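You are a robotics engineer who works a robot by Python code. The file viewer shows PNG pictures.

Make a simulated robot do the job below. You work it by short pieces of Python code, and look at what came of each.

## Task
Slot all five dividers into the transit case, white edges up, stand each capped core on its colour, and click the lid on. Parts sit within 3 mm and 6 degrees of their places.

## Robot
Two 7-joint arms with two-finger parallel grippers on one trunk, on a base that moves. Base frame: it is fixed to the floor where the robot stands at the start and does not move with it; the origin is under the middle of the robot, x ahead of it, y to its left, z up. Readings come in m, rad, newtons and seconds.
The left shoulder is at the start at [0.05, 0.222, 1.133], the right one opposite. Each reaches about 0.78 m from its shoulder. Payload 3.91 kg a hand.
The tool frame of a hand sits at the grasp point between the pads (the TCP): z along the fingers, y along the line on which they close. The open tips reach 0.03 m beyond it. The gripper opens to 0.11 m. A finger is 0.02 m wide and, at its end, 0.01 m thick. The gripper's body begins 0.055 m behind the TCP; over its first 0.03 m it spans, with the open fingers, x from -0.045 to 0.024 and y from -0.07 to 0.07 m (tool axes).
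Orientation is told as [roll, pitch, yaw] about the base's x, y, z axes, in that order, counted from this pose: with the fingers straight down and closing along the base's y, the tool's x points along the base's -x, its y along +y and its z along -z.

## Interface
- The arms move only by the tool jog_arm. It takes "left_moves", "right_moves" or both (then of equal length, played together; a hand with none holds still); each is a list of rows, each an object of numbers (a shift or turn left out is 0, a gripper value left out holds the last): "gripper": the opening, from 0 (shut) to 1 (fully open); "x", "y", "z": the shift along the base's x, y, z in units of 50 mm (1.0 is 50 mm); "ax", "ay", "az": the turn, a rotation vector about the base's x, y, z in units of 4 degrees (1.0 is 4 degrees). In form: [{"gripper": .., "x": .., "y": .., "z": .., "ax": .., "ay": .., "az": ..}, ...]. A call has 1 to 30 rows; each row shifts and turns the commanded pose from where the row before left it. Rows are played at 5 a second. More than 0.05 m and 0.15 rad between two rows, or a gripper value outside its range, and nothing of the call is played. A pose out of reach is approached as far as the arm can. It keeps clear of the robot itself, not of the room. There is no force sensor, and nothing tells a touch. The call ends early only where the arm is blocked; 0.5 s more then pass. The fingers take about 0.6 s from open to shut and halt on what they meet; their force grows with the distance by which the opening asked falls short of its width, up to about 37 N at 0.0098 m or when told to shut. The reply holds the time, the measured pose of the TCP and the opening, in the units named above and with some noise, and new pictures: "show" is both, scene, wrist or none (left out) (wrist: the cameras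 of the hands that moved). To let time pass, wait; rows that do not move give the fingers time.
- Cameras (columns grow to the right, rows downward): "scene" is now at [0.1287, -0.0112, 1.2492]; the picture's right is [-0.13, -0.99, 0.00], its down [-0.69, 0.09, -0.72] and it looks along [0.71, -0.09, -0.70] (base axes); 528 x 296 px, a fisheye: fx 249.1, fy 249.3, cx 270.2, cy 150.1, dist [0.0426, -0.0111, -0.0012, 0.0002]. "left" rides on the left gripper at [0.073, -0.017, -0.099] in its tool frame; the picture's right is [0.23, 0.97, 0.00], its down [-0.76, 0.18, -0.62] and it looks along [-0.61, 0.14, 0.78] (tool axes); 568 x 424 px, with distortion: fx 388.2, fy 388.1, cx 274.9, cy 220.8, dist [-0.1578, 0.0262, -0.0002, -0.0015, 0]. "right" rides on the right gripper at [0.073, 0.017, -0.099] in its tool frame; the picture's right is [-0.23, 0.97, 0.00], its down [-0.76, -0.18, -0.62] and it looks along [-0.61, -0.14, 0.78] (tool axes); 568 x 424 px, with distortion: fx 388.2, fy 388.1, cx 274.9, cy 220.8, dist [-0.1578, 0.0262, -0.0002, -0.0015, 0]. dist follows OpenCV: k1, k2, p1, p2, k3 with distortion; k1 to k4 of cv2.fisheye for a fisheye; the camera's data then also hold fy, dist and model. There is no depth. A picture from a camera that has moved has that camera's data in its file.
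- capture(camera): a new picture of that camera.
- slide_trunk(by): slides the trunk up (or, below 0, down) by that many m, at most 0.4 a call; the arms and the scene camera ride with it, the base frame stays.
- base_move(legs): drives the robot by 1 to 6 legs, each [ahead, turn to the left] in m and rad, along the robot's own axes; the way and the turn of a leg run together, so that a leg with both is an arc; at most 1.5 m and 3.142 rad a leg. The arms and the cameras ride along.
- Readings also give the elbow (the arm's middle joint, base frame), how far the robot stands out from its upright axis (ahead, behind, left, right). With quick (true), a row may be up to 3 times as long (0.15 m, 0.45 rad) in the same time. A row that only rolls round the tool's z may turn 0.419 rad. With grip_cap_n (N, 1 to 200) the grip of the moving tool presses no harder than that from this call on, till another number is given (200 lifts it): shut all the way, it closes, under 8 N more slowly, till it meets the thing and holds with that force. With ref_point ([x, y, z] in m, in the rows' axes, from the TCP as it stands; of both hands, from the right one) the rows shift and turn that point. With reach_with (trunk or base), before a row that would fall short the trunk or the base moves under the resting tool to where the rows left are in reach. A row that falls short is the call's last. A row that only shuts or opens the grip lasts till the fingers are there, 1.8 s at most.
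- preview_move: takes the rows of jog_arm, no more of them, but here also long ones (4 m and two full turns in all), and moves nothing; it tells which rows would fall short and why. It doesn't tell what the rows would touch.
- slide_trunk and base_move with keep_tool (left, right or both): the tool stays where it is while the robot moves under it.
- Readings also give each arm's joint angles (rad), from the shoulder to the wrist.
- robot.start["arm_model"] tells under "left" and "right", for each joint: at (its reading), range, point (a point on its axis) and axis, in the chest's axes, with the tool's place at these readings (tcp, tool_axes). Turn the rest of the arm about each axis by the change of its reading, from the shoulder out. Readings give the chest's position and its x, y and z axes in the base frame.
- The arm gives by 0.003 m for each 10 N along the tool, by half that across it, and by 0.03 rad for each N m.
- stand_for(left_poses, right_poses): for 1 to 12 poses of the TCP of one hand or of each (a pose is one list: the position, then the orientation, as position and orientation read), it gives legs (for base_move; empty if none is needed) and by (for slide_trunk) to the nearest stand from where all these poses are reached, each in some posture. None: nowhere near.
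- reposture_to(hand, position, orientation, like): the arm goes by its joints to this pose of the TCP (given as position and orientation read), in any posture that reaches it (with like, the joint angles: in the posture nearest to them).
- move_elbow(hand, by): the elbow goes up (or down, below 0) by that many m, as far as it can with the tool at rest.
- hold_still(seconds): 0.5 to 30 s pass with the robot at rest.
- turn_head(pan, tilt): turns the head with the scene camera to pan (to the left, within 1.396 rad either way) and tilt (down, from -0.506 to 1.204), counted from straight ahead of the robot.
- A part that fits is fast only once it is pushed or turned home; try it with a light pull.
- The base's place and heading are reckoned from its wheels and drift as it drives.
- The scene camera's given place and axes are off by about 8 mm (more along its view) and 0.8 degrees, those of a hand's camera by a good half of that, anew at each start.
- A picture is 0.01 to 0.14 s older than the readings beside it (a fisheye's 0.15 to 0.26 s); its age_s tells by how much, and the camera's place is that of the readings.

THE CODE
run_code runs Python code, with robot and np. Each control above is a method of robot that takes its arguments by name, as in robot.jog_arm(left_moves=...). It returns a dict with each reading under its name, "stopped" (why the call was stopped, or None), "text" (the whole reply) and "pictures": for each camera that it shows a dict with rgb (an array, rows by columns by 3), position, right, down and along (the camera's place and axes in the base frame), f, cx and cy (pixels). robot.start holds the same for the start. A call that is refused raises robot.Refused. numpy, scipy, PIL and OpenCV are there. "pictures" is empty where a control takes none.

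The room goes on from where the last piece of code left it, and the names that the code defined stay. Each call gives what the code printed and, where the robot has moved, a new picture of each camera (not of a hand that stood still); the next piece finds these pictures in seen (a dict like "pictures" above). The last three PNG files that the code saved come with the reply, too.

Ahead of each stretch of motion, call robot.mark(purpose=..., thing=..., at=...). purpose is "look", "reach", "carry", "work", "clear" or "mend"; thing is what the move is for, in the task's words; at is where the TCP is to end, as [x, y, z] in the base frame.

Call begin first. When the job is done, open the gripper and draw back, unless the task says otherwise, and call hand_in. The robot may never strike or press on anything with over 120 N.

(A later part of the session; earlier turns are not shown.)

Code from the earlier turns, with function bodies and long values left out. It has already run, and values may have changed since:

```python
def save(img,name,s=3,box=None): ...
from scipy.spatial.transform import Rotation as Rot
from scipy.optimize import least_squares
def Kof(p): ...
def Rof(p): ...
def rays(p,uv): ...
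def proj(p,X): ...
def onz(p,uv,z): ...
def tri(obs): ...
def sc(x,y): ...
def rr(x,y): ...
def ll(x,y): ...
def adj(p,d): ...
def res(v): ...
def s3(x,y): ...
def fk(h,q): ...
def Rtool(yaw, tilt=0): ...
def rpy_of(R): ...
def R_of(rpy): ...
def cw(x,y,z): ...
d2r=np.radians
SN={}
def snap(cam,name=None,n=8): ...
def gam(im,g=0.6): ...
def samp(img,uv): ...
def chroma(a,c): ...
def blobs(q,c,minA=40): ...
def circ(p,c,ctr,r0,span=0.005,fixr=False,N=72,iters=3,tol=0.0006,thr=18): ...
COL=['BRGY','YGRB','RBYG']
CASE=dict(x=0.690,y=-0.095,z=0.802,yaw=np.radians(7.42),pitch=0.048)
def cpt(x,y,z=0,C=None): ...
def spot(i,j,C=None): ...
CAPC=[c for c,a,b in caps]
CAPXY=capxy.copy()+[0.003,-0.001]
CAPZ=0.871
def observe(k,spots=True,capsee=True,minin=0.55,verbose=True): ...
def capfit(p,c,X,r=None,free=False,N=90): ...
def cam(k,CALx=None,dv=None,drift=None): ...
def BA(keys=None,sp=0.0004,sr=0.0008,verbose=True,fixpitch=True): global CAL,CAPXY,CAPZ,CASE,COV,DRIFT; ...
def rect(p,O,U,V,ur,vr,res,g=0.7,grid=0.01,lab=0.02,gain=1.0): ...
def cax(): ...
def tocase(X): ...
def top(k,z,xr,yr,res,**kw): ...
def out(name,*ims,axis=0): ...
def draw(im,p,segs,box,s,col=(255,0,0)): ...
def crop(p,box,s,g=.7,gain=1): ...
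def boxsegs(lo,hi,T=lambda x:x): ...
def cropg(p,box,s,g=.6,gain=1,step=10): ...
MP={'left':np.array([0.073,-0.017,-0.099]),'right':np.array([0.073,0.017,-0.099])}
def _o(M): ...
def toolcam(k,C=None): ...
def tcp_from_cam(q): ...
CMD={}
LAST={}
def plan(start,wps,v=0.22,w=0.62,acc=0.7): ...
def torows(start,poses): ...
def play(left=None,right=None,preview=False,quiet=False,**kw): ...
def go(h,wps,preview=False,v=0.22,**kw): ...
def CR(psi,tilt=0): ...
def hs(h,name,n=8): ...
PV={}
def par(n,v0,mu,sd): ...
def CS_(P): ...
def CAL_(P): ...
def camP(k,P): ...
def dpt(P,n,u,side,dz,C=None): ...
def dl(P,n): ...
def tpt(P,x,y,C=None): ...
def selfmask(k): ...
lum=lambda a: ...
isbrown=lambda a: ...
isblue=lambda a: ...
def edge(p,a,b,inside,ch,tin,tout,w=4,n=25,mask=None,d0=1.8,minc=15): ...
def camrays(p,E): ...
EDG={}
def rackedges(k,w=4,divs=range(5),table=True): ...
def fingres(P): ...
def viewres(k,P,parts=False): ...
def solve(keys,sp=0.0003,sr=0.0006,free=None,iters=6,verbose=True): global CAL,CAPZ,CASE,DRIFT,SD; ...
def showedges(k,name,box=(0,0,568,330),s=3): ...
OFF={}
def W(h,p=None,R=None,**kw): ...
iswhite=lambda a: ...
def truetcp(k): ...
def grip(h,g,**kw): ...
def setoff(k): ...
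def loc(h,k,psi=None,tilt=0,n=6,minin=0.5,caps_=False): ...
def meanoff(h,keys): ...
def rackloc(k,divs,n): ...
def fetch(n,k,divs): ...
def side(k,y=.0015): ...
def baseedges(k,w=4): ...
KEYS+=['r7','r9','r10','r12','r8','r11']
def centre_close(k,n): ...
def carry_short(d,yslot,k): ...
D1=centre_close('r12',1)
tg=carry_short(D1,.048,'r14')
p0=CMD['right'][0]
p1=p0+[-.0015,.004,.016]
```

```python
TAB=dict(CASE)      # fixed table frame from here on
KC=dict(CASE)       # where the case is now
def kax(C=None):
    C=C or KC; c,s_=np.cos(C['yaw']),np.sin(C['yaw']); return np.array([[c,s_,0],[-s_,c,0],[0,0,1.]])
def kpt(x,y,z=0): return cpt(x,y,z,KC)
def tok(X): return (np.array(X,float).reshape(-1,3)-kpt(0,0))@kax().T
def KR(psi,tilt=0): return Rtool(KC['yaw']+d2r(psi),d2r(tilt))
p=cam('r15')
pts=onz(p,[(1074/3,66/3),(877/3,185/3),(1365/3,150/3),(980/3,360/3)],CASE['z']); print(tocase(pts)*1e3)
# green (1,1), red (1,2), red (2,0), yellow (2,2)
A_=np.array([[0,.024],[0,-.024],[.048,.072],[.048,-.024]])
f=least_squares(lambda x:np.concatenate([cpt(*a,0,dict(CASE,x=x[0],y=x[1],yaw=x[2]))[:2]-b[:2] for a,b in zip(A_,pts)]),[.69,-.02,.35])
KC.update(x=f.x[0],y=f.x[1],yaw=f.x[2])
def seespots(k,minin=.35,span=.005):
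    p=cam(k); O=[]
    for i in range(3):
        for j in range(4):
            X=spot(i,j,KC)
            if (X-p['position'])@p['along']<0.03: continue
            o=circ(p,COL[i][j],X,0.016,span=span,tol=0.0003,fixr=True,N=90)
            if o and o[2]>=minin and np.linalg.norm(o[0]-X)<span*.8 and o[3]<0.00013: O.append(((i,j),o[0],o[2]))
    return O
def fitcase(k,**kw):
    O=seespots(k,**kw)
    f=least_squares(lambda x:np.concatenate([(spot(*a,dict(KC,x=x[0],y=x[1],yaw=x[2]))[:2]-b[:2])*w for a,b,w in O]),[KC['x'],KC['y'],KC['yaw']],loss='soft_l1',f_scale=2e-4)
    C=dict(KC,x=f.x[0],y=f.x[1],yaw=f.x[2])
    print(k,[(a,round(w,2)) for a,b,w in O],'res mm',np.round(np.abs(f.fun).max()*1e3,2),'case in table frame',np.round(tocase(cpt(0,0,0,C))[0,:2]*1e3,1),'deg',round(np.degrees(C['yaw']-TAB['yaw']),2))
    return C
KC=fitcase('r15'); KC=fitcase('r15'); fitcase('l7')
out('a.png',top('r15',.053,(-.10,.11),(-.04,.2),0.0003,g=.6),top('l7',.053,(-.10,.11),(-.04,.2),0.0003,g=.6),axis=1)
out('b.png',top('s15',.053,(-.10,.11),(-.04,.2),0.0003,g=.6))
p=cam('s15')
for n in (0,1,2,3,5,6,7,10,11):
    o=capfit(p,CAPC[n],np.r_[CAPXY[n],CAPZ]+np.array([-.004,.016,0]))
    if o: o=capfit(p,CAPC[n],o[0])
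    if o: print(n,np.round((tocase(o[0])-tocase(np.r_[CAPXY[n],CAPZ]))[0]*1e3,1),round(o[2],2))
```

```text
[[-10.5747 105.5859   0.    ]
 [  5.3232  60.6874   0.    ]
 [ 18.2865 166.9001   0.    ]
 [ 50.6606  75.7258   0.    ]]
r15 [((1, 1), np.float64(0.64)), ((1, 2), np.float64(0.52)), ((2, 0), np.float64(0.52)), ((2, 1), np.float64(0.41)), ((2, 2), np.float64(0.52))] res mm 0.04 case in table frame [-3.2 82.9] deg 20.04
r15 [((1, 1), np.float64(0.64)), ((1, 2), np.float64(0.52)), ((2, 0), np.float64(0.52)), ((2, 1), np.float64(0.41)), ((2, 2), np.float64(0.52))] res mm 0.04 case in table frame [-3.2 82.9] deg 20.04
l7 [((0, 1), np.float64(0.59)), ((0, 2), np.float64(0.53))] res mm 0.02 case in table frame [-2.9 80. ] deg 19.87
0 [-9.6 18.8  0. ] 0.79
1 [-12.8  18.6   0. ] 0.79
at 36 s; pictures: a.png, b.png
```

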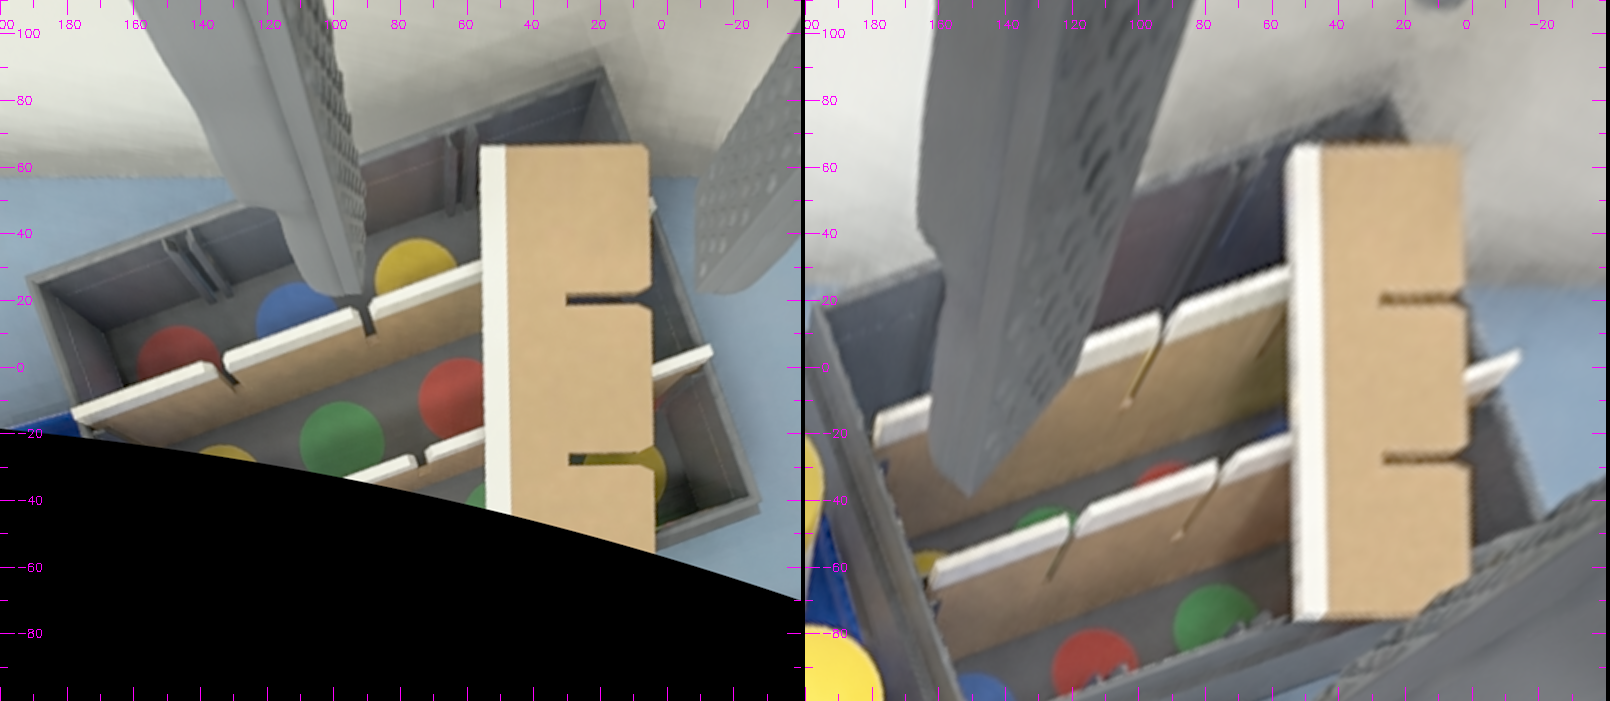

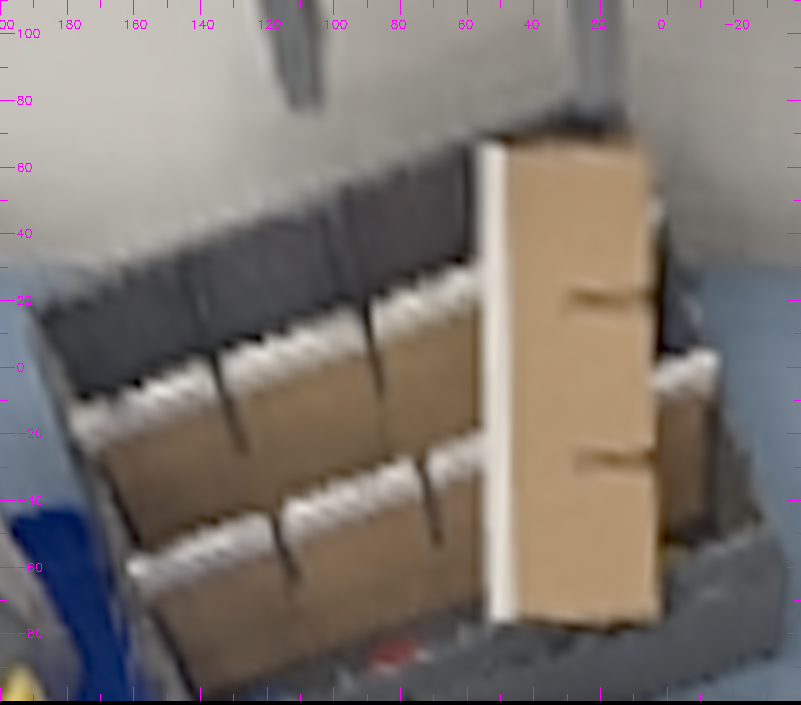

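```python
ex,ey,ez=cax()
def Rx(a): return Rot.from_rotvec(ex*d2r(a)).as_matrix()
OFF['right']=(np.array([0.3,2.3,-1.3])*1e-3,np.eye(3))
tg=cpt(-.048,.0283,.0745)
wp=[W('right',tg+[0,0,.03],CR(-.7),g=.062,r=.02),W('right',tg,v=.08)]
HO=cpt(-.11,-.005,.15)     # plate centre at the hand-over
Rr=Rx(45)@CR(0); Rl=Rx(-45)@CR(0)
pr=HO-.0445*ex-Rr[:,2]*.023; pl=HO-Rl[:,2]*.035
go('right',wp+[dict(p=tg+[0,0,.05]),W('right',pr,Rr)],preview=True)
go('left',[dict(p=pl-Rl[:,2]*.055,R=Rl,g=.02),dict(p=pl)],preview=True)
print(tocase(pr),tocase(pl))
robot.mark(purpose='mend',thing='short divider',at=list(tg))
go('right',wp); hs('right','r16')
out('a.png',top('r16',.053,(-.10,.11),(-.04,.1),0.0003,g=.6))
```

```text
14 rows every row is in reach
12 rows every row is in reach
[[-0.1545 -0.0213  0.1663]] [[-0.11    0.0197  0.1747]]
right t 37.5 rows 5 case xyz mm [-49.3  28.   76.7] err mm [-0.9  1.8  0.9] rot err mrad [ 2.6  3.3 -2.6] gap 0.0616 q [ 1.45  0.08 -1.62  1.2  -1.66  1.47 -2.01]
r16 cam-derived tcp - cmd mm [-0.29  3.65 -1.8 ] rot [ 4.8  3.3 -2.8] | cam-read in tool [-0.86  1.75  2.69]
at 38 s; pictures: scene, right, a.png
```

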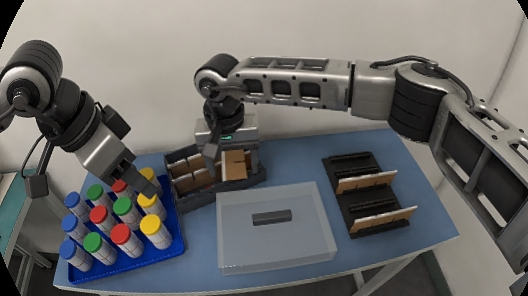

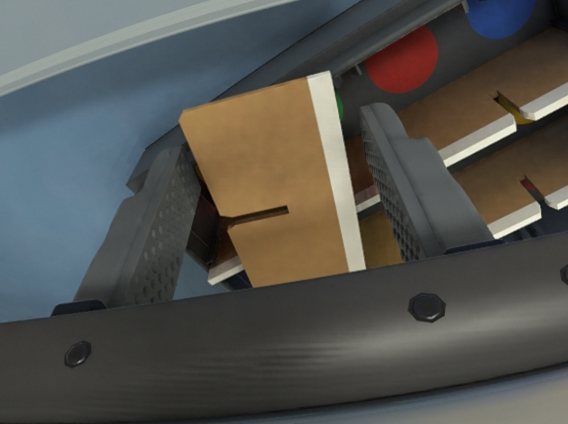

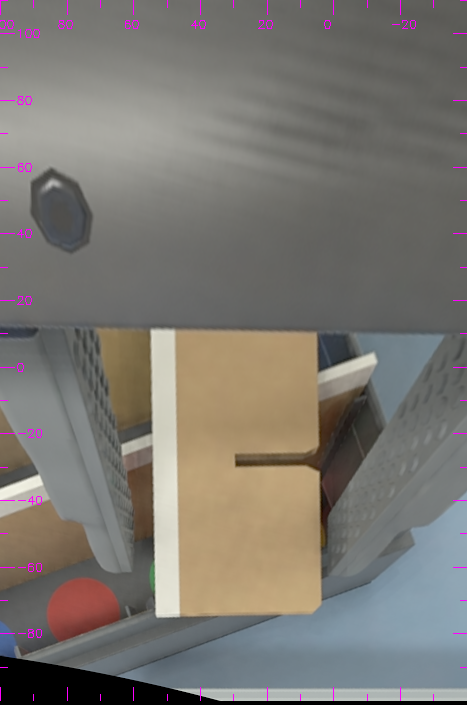

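```python
grip('right',0,grip_cap_n=20)
if LAST['right_finger_gap']>0.045:
    p0=CMD['right'][0]
    OFF['left']=(np.array([1.0,1.0,-1.3])*1e-3,np.eye(3))
    robot.mark(purpose='mend',thing='short divider',at=list(pr))
    Rp_=plan(CMD['right'],[dict(p=p0+[0,0,.015],v=.06),dict(p=p0+[0,0,.05],r=.03,v=.12),W('right',pr,Rr,v=.15)])
    Lp_=plan(CMD['left'],[W('left',pl-Rl[:,2]*.05,Rl,g=.02)],v=.15)
    play(left=Lp_,right=Rp_)
    hs('right','r17'); hs('left','l8'); snap('scene','s17')
    out('a.png',crop(SN['r17'],(0,0,568,330),3,.55)); out('b.png',crop(SN['l8'],(0,0,568,330),3,.6))
```

```text
right t 38.5 rows 1 case xyz mm [-47.4  29.1  75.6] err mm [ 0.8  3.2 -0.2] rot err mrad [ 2.6  3.3 -4.6] gap 0.0496 q [ 1.45  0.08 -1.62  1.2  -1.66  1.47 -2.01]
left t 41.6 rows 13 case xyz mm [-110.5   55.3  212.1] err mm [0.5 1.2 0.7] rot err mrad [-1.5 -1.2  5.2] gap 0.0198 q [ 1.56  0.84 -1.51  1.91 -1.14  0.94 -2.17]
right t 41.6 rows 13 case xyz mm [-155.7  -20.3  168.4] err mm [-1.   3.1  0.8] rot err mrad [0.2 3.1 0.2] gap 0.0496 q [ 1.23  0.79 -1.27  2.05 -1.45  1.   -2.01]
r17 cam-derived tcp - cmd mm [ 0.2   3.15 -0.9 ] rot [ 1.1 -0.4  1.1] | cam-read in tool [-1.23 -1.33  1.11]
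l8 cam-derived tcp - cmd mm [-1.    2.    0.02] rot [-0.6  2.   5.5] | cam-read in tool [ 1.38  1.2  -0.27]
at 42 s; pictures: scene, right, left, a.png, b.png
```

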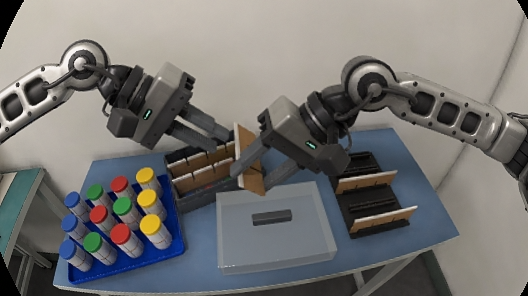

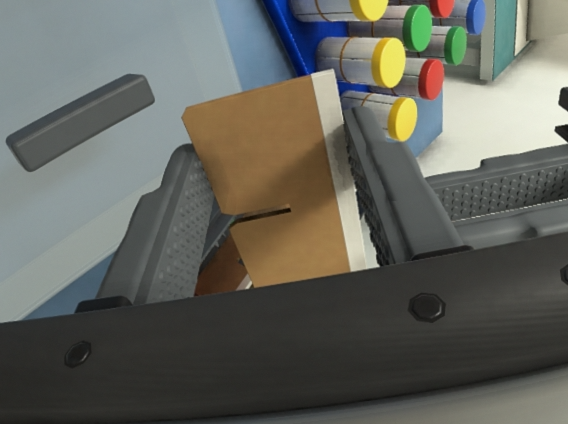

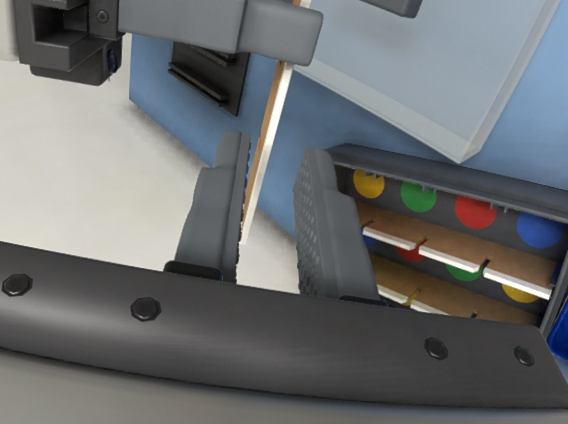

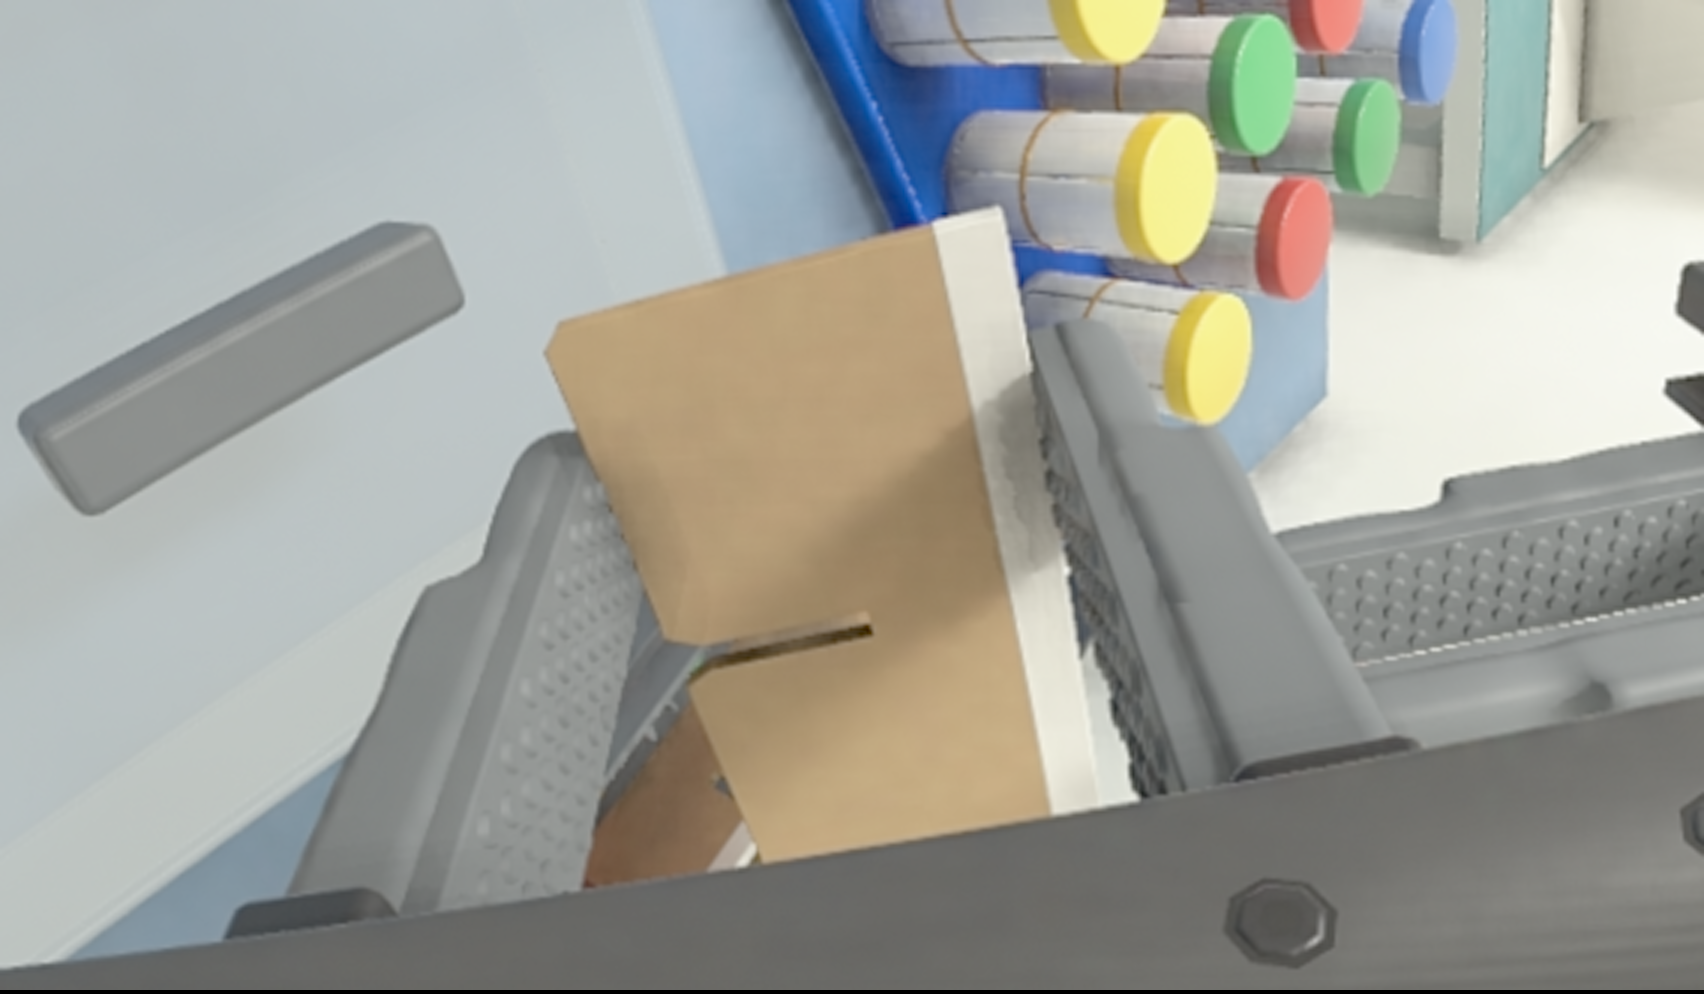

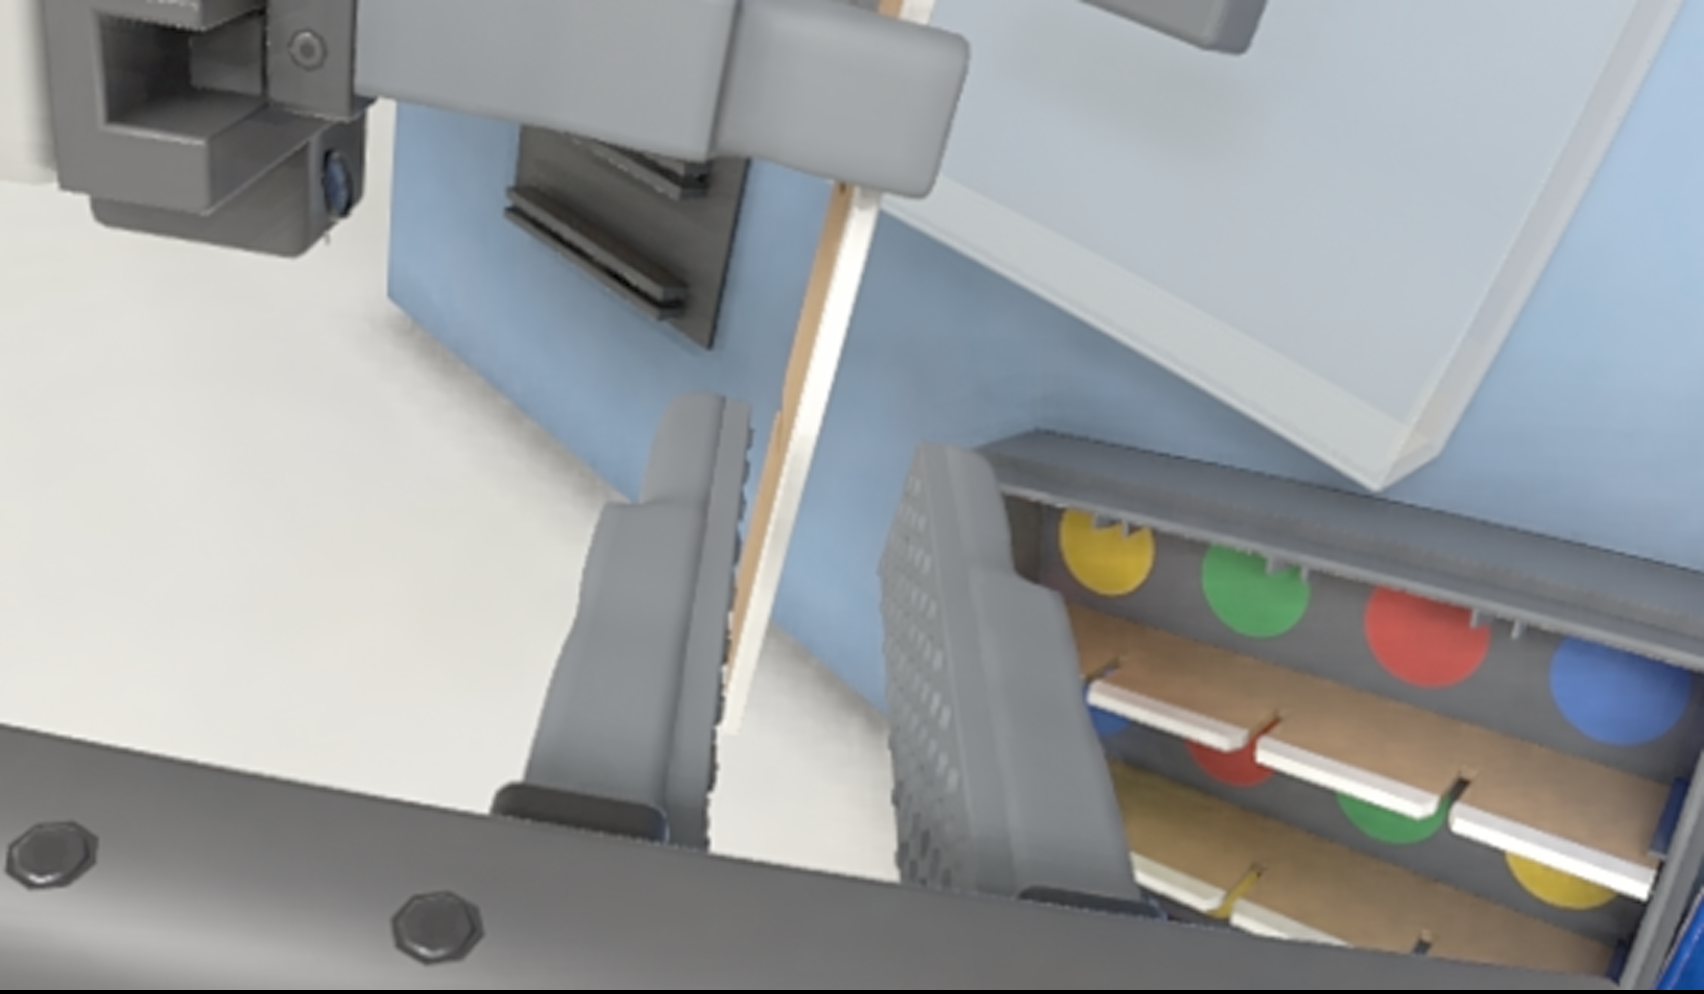

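```python
out('a.png',rect(toolcam('r17'),[0,0,0.021],[0,1,0],[1,0,0],(-.035,.035),(.035,-.065),0.0001,g=.6,grid=.002,lab=.01),
    rect(toolcam('l8'),[0,0,0.060],[0,1,0],[1,0,0],(-.015,.015),(.05,-.08),0.00013,g=.8,grid=.002,lab=.01),axis=1)
tr,Rr_=truetcp('r17'); tl,Rl_=truetcp('l8')
for X in ([-.044,.025,.0225],[-.114,.025,.0225],[-.044,-.025,.0225]):
    print(Rl_.T@(tr+Rr_@X-tl)*1e3, Rl_.T@(SN['r17']['tp']+SN['r17']['tR']@(np.array(X)+[0,0,.0013])-SN['l8']['tp'])*1e3-[0,0,1.0])
```

```text
[-1.1742 -0.1222 60.8609] [ 1.405   1.3726 58.4107]
[-71.1733  -0.473   60.9501] [-68.594    1.1559  58.7197]
[ -1.1108  -0.0501 110.8608] [  1.6255   1.4214 108.4102]
at 42 s; pictures: a.png
```

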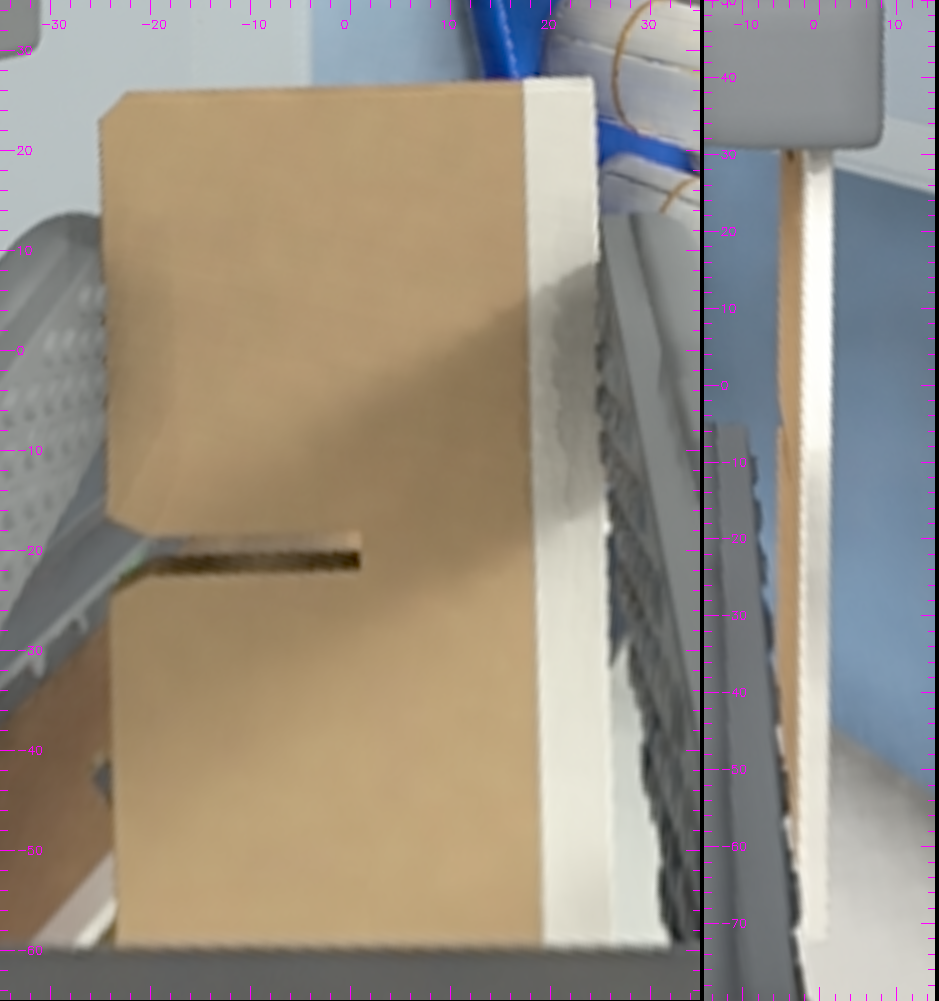

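```python
tl,Rl_=setoff('l8')
Rn=Rl_@Rot.from_rotvec([0,-.021,0]).as_matrix()
pn=tl+Rl_@[-.001,-.0001,.0602]-Rn[:,2]*.010
robot.mark(purpose='mend',thing='short divider',at=list(pn))
wp=[W('left',pn,Rn,g=.012,v=.08)]
o=go('left',wp,preview=True)
if 'every row is in reach' in o['text']:
    go('left',wp); hs('left','l9'); snap('right','r18')
    out('a.png',rect(toolcam('r18'),[0,0,0.021],[0,1,0],[1,0,0],(-.035,.035),(.035,-.065),0.0001,g=.6,grid=.002,lab=.01),
    rect(toolcam('l9'),[0,0,0.010],[0,1,0],[1,0,0],(-.015,.015),(.06,-.07),0.00013,g=.8,grid=.002,lab=.01),axis=1)
```

```text
4 rows every row is in reach
left t 42.8 rows 4 case xyz mm [-109.8   20.3  174.7] err mm [ 0.2  1.7 -1.3] rot err mrad [-0.3 -1.2  4.3] gap 0.0119 q [ 1.51  0.74 -1.57  1.9  -1.28  0.82 -2.09]
l9 cam-derived tcp - cmd mm [-0.21  1.94 -0.1 ] rot [-1.9 -0.6  3.2] | cam-read in tool [ 0.36 -0.66 -1.05]
at 43 s; pictures: scene, left, a.png
```

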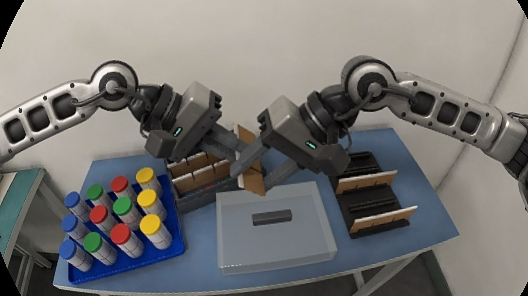

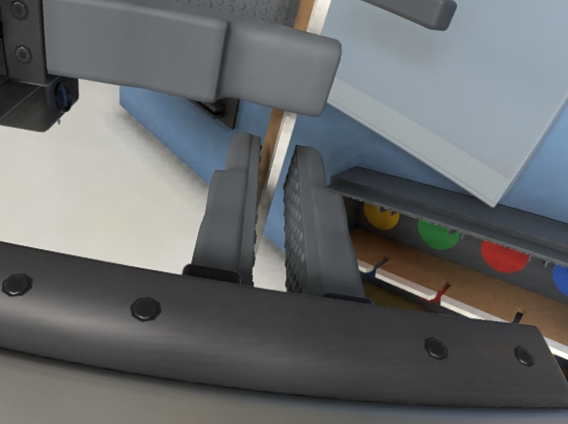

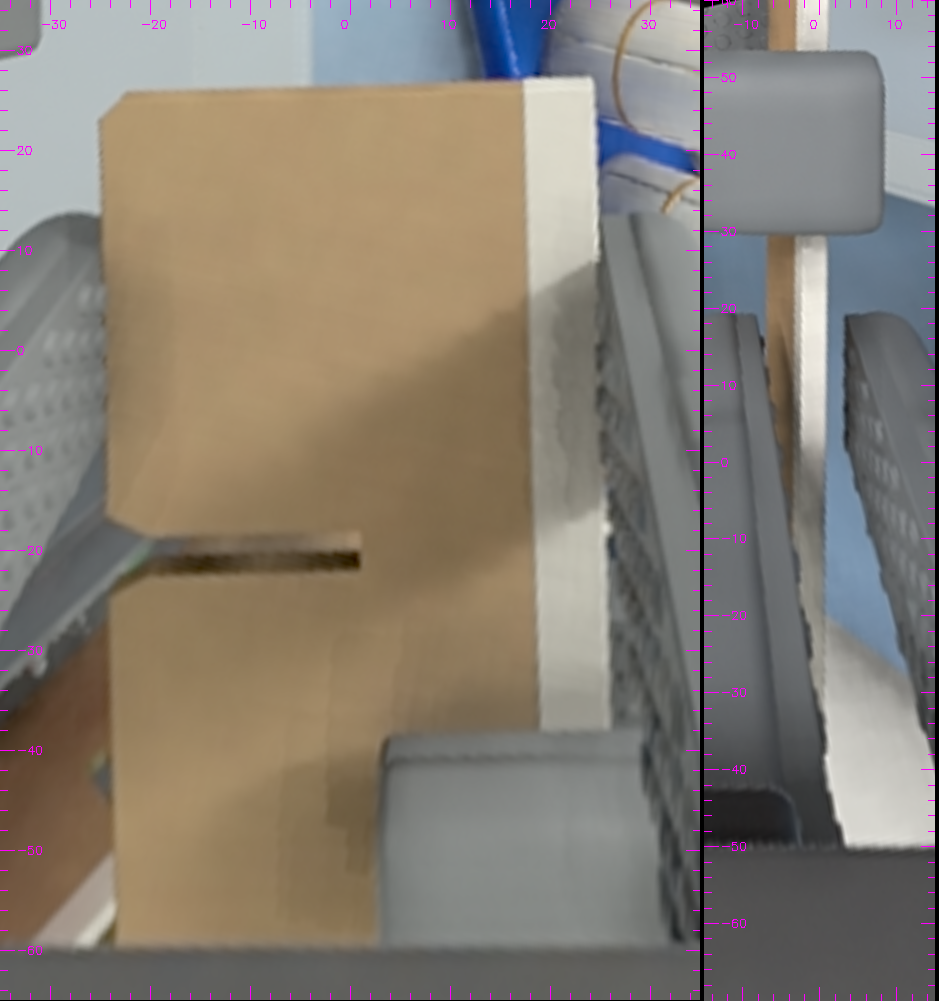

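```python
grip('left',0,grip_cap_n=200)
if 0.001<LAST['left_finger_gap']<0.004:
    grip('right',.064,grip_cap_n=200)
    hs('left','l10'); hs('right','r19')
    out('a.png',rect(toolcam('r19'),[0,0,0.021],[0,1,0],[1,0,0],(-.035,.035),(.035,-.065),0.0001,g=.6,grid=.002,lab=.01),
    rect(toolcam('l10'),[0,0,0.010],[0,1,0],[1,0,0],(-.015,.015),(.06,-.07),0.00013,g=.8,grid=.002,lab=.01),axis=1)
    tr,Rr_=truetcp('r19'); tl,Rl_=truetcp('l10')
    for X in ([-.0442,.0257,.0225],[-.1142,.0272,.0225],[-.0452,-.0243,.0225]):
        print(Rl_.T@(tr+Rr_@X-tl)*1e3, Rl_.T@(SN['r19']['tp']+SN['r19']['tR']@(np.array(X)+[0,0,.0013])-SN['l10']['tp'])*1e3-[0,0,1.0])
```

```text
left t 43.3 rows 1 case xyz mm [-109.9   20.2  174.9] err mm [ 0.1  1.5 -1.1] rot err mrad [-2.9  2.5  5.3] gap 0.0019 q [ 1.51  0.74 -1.57  1.9  -1.28  0.82 -2.09]
right t 43.9 rows 1 case xyz mm [-155.8  -20.   168.1] err mm [-1.1  3.3  0.5] rot err mrad [ 0.5  1.1 -1.8] gap 0.0643 q [ 1.23  0.79 -1.27  2.05 -1.45  1.   -2.01]
l10 cam-derived tcp - cmd mm [-0.43  2.06 -0.32] rot [-1.3 -0.5  2.9] | cam-read in tool [ 0.37 -0.63 -1.05]
r19 cam-derived tcp - cmd mm [-0.26  3.36 -0.46] rot [ 0.9 -1.4  1.7] | cam-read in tool [-0.88 -0.76  0.62]
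[ 0.6322 -0.3655  9.1395] [ 1.7406 -0.3458  6.5048]
[-69.3838  -0.4866   9.1141] [-68.2747  -0.5139   6.7761]
[ 0.6853 -0.2634 59.1493] [ 2.0056 -0.2481 56.514 ]
at 44 s; pictures: scene, right, left, a.png
```

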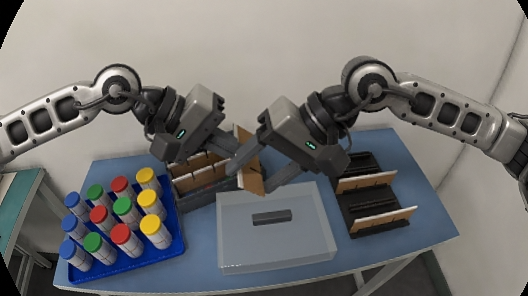

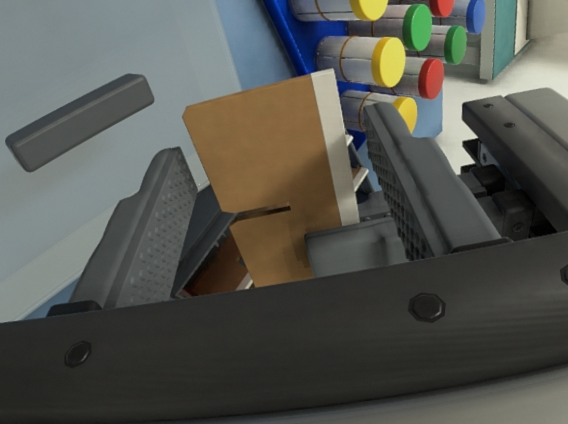

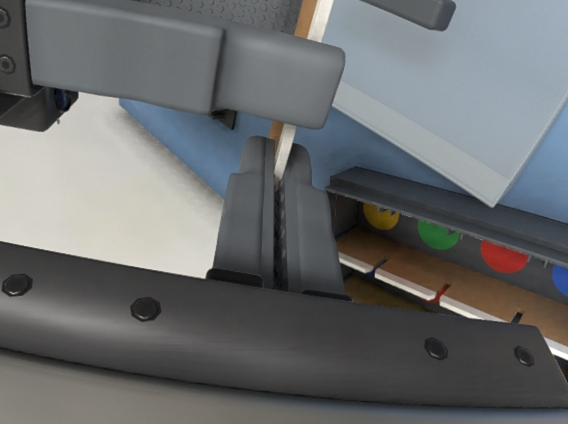

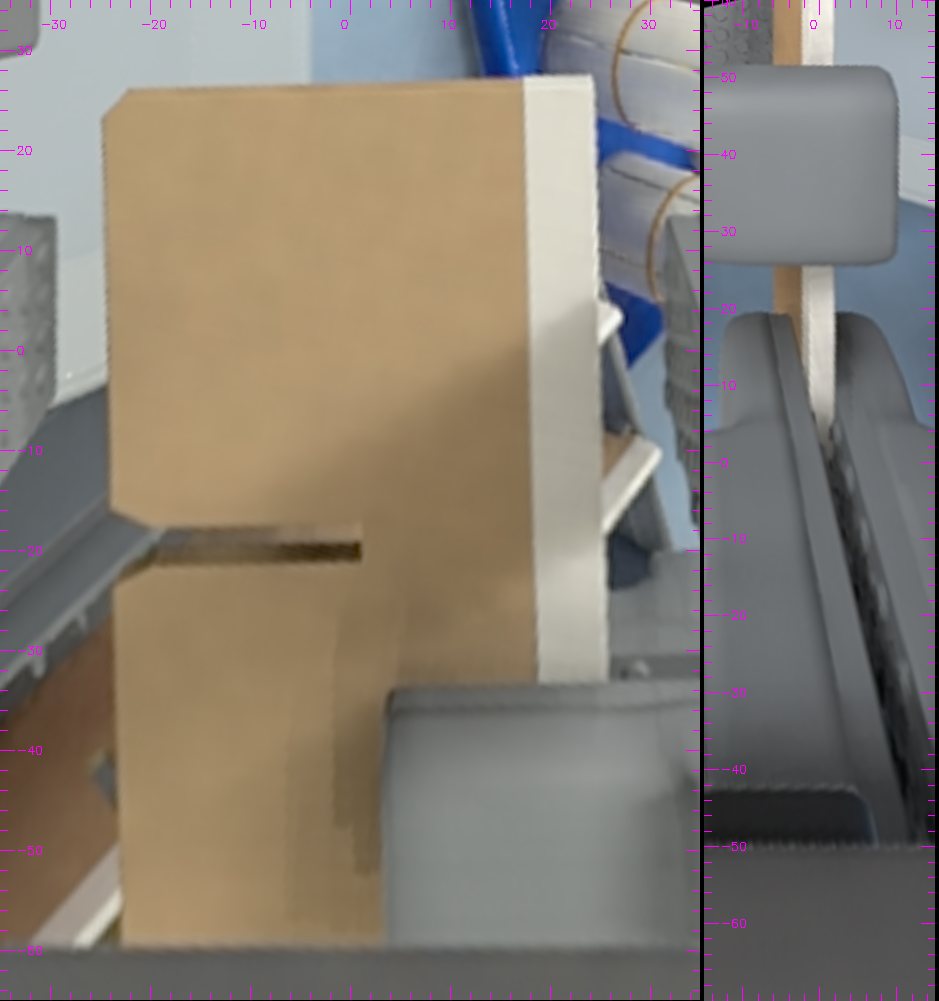

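```python
def boxpts(lo,hi,st=.004):
    g=[np.linspace(a,b,max(2,int(np.ceil((b-a)/st))+1)) for a,b in zip(lo,hi)]
    P=np.stack(np.meshgrid(*g,indexing='ij'),-1).reshape(-1,3)
    return P[(np.isclose(P,lo)|np.isclose(P,hi)).any(1)]
def cylpts(r,z0,z1,c=(0,0),st=.006):
    return np.array([[c[0]+r*np.cos(a),c[1]+r*np.sin(a),z] for a in np.arange(0,2*np.pi,st/r) for z in np.linspace(z0,z1,max(2,int((z1-z0)/st)+1))])
_body={h:np.r_[boxpts((-.025,-.058,-.105),(.025,.058,-.055),.008),boxpts((-.045,-.02,-.10),(-.025,.02,-.055),.008),cylpts(.042,-.235,-.105,st=.012),boxpts(MP[h]-.02,MP[h]+.02,.008)] for h in MP}
def fingerpts(g):
    a=np.r_[boxpts((-.01,g/2,.006),(.01,g/2+.0105,.03),.0025),boxpts((-.01,g/2,-.055),(.01,g/2+.016,.006),.005)]
    return np.r_[a,a*[1,-1,1]]
HELD={'left':None,'right':None}
def sdbox(P,C,lo,hi):
    Q=(P-cpt(0,0,0,C))@kax(C).T; c=(np.array(lo)+hi)/2; e=(np.array(hi)-lo)/2; d=np.abs(Q-c)-e
    return np.linalg.norm(np.maximum(d,0),axis=1)+np.minimum(d.max(1),0)
def sdcyl(P,c,r,ztop):
    d=np.c_[np.linalg.norm(P[:,:2]-c[:2],axis=1)-r,P[:,2]-ztop]
    return np.linalg.norm(np.maximum(d,0),axis=1)+np.minimum(d.max(1),0)
p=cam('s15'); a0=tocase(np.c_[CAPXY,np.full(12,CAPZ)])
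TRAY={n:cpt(*(a0[n,:2]+[-.0096-.053*(a0[n,1]-a0[0,1]),.0188+.053*(a0[n,0]-a0[0,0])]),.0708,TAB) for n in range(12)}
INCASE={}; INRACK=[2,4]; SHORTS=[]; LID=dict(TAB,x=cpt(-.172,-.034)[0],y=cpt(-.172,-.034)[1])
def obstacles():
    O={'wall':lambda P:.103-tocase(P)[:,0],'table':lambda P:P[:,2]-(TAB['z']-.0045)}
    O['casewall']=lambda P:np.min([sdbox(P,KC,(-.0765,s*.0975-.003,-.004),(.0765,s*.0975+.003,.041)) for s in(-1,1)]+[sdbox(P,KC,(s*.0735-.003,-.1005,-.004),(s*.0735+.003,.1005,.041)) for s in(-1,1)],0)
    O['longs']=lambda P:np.min([sdbox(P,KC,(s*.024-.0015,-.094,0),(s*.024+.0015,.094,.05)) for s in(-1,1)],0)
    if SHORTS: O['shorts']=lambda P:np.min([sdbox(P,KC,(-.07,y-.0015,0),(.07,y+.0015,.05)) for y in SHORTS],0)
    if INRACK: O['rack']=lambda P:np.min([sdbox(P,TAB,(PV['d',n,'x']-.0015,-.322,0),(PV['d',n,'x']+.0015,-.182,.0506)) for n in INRACK],0)
    if LID: O['lid']=lambda P:np.minimum(sdbox(P,LID,(-.078,-.102,-.004),(.078,.102,.044)),sdbox(P,LID,(-.008,-.036,.04),(.008,.036,.062)))
    if TRAY: O['tray']=lambda P:np.min([sdcyl(P,c,.02,c[2]) for c in TRAY.values()],0)
    if INCASE: O['cores']=lambda P:np.min([sdcyl(P,c,.02,c[2]) for c in INCASE.values()],0)
    return O
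from scipy.spatial import cKDTree
def check(left=None,right=None,show=0.02):
    PS={h:[tuple(CMD[h])]+list(x or []) for h,x in (('left',left),('right',right))}; n=max(len(x) for x in PS.values()); O=obstacles(); best={}
    for h in PS: PS[h]+=[PS[h][-1]]*(n-len(PS[h]))
    for i in np.arange(0,n-.99,.25):
        Q={}
        for h in PS:
            a=PS[h][int(i)]; b=PS[h][min(int(i)+1,n-1)]; f=i-int(i)
            p=a[0]*(1-f)+b[0]*f+OFF[h][0]; R=OFF[h][1]@Rot.from_rotvec(f*Rot.from_matrix(b[1]@a[1].T).as_rotvec()).as_matrix()@a[1]; g=max((a[2]*(1-f)+b[2]*f)*.11,HELD[h][1] if HELD[h] else 0)
            parts={'fing':fingerpts(g),'body':_body[h]}
            if HELD[h]: parts['held']=HELD[h][0]
            Q[h]={k:p+v@R.T for k,v in parts.items()}
            if (left if h=='left' else right):
                for k,P in Q[h].items():
                    for o,fn in O.items():
                        d=fn(P).min(); key=(h,k,o)
                        if d<best.get(key,(9,))[0]: best[key]=(d,i)
        d=cKDTree(np.concatenate(list(Q['left'].values()))).query(np.concatenate(list(Q['right'].values())))[0].min()
        if d<best.get('hands',(9,))[0]: best['hands']=(d,i)
    print('rows',n-1,{('-'.join(k) if type(k)==tuple else k):(round(float(d)*1e3,1),float(i)) for k,(d,i) in best.items() if d<show or k=='hands'})
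    return {k:d for k,(d,i) in best.items()}
HELD['left']=(boxpts((-.07,-.0015,.008),(.07,.0015,.058)),.003)
OFF['left']=(np.array([0.3,1.6,-0.6])*1e-3,np.eye(3)); OFF['right']=(np.array([0.2,2.6,-1.2])*1e-3,np.eye(3))
KC['x'],KC['y']=cpt(-.0031,.0822,0,TAB)[:2]
tg=kpt(-.024,0,.060); p0,R0_=CMD['right'][0],CMD['right'][1]
Rp_=plan(CMD['right'],[dict(p=p0-R0_[:,2]*.035,r=.015,v=.12),W('right',cpt(-.09,-.03,.17),CR(-30),g=.03,r=.04),W('right',tg+[0,0,.05],KR(-90),g=.018,r=.02),W('right',tg+[0,0,.02]),W('right',tg,g=.014,v=.1)])
WAITL=cpt(-.17,.15,.19)
Lp_=[tuple(CMD['left'])]*2+plan(CMD['left'],[W('left',WAITL,CR(0))])
check(Lp_,Rp_); o=play(left=Lp_,right=Rp_,preview=True)
```

```text
rows 18 {'right-fing-longs': (5.5, 18.0), 'hands': (5.3, 0.5)}
18 rows every row is in reach
at 44 s; pictures: scene
```

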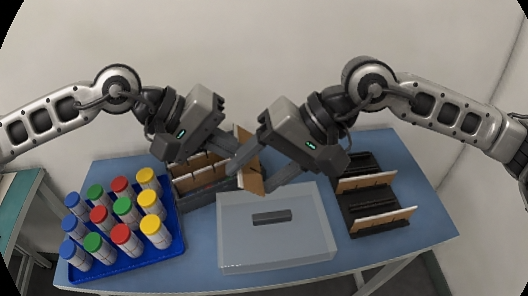

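```python
def handsdist(L,R_):
    n=max(len(L),len(R_)); o=[]
    for i in range(n):
        Q=[]
        for h,x in (('left',L),('right',R_)):
            p,R,g=x[min(i,len(x)-1)]; P=np.r_[fingerpts(g*.11),_body[h]]
            if HELD[h]: P=np.r_[P,HELD[h][0]]
            Q.append(p+P@R.T)
        o.append(round(cKDTree(Q[0]).query(Q[1])[0].min()*1e3))
    return o
dd=handsdist(Lp_,Rp_); print(dd)
if min(dd[2:])>12:
    robot.mark(purpose='mend',thing='transit case',at=list(tg))
    play(left=Lp_,right=Rp_)
    hs('right','r20'); hs('left','l11'); snap('scene','s20')
    fitcase('r20'); fitcase('l11')
    t,R=truetcp('r20'); print(tok(t)*1e3)
    out('c.png',rect(toolcam('r20'),[0,0,0.0100],[1,0,0],[0,1,0],(.065,-.01),(-.008,.008),0.00006,g=.7,grid=.002,lab=.01))
```

```text
[7, 22, 13, 23, 38, 54, 55, 55, 49, 35, 23, 22, 30, 31, 29, 40, 40, 40]
left t 47.9 rows 18 case xyz mm [-170.6  149.   192. ] err mm [-0.2  0.5  1.4] rot err mrad [-1.9 -1.3  0.2] gap 0.0019 q [ 1.9   0.78 -1.76  2.12 -1.36  1.48 -1.82]
right t 47.9 rows 18 case xyz mm [-27.8  72.1  60.6] err mm [-1.7  0.4 -0.6] rot err mrad [ 1.7  3.2 -3.8] gap 0.0144 q [ 1.42 -0.13 -1.62  0.87 -1.67  1.45 -0.91]
r20 cam-derived tcp - cmd mm [-0.71  2.54 -1.17] rot [ 3.8  4.  -3. ] | cam-read in tool [1.43 1.85 0.56]
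l11 cam-derived tcp - cmd mm [0.25 0.84 0.2 ] rot [ 0.  -3.1  1.5] | cam-read in tool [-0.49  0.25  1.18]
r20 [((0, 1), np.float64(0.87)), ((0, 3), np.float64(0.47)), ((1, 1), np.float64(0.87)), ((1, 2), np.float64(0.53)), ((2, 1), np.float64(0.36)), ((2, 2), np.float64(0.61)), ((2, 3), np.float64(0.6))] res mm 0.08 case in table frame [-2.4 82.3] deg 20.08
l11 [((0, 1), np.float64(0.44)), ((0, 2), np.float64(0.48)), ((0, 3), np.float64(0.46))] res mm 0.04 case in table frame [-1. 82.] deg 20.05
[[-24.8302   0.3664  60.0297]]
at 48 s; pictures: scene, right, left, c.png
```

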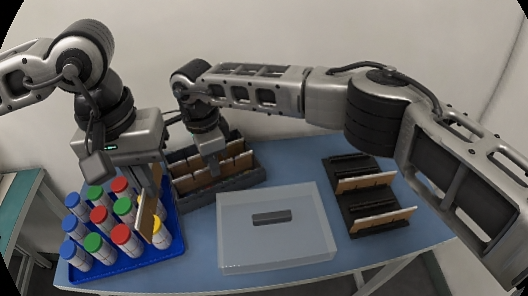

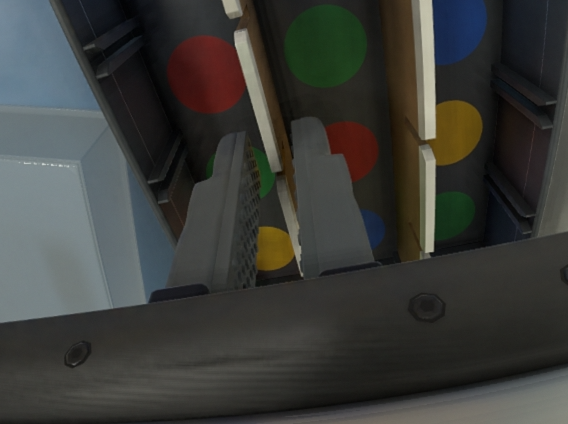

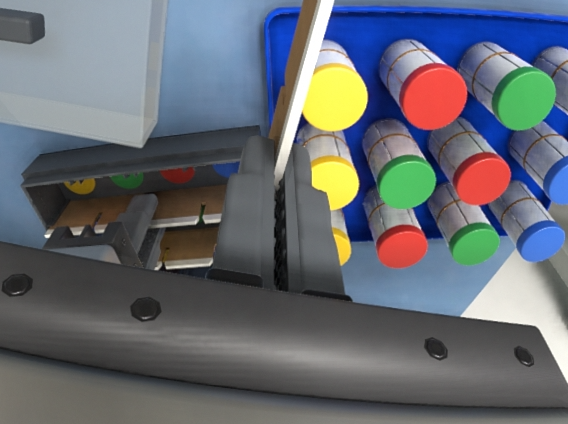

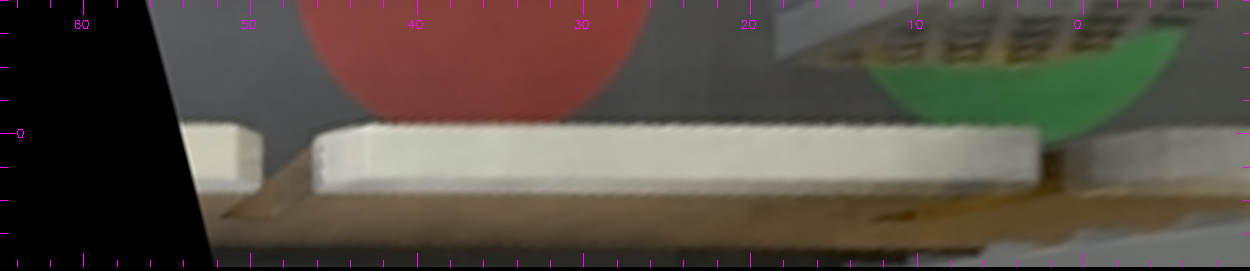

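```python
out('a.png',*[top(k,.044,(-.27,-.07),(-.16,.10),0.0003,g=1.0) for k in ('r0','s1')],axis=1)
out('b.png',*[top(k,.044,(-.27,-.07),(-.16,.10),0.0003,g=1.0) for k in ('l2','r1')],axis=1)
out('c.png',*[top(k,.044,(-.27,-.07),(-.16,.10),0.0003,g=1.0) for k in ('l8','l11')],axis=1)
```

```text
at 48 s; pictures: a.png, b.png, c.png
```

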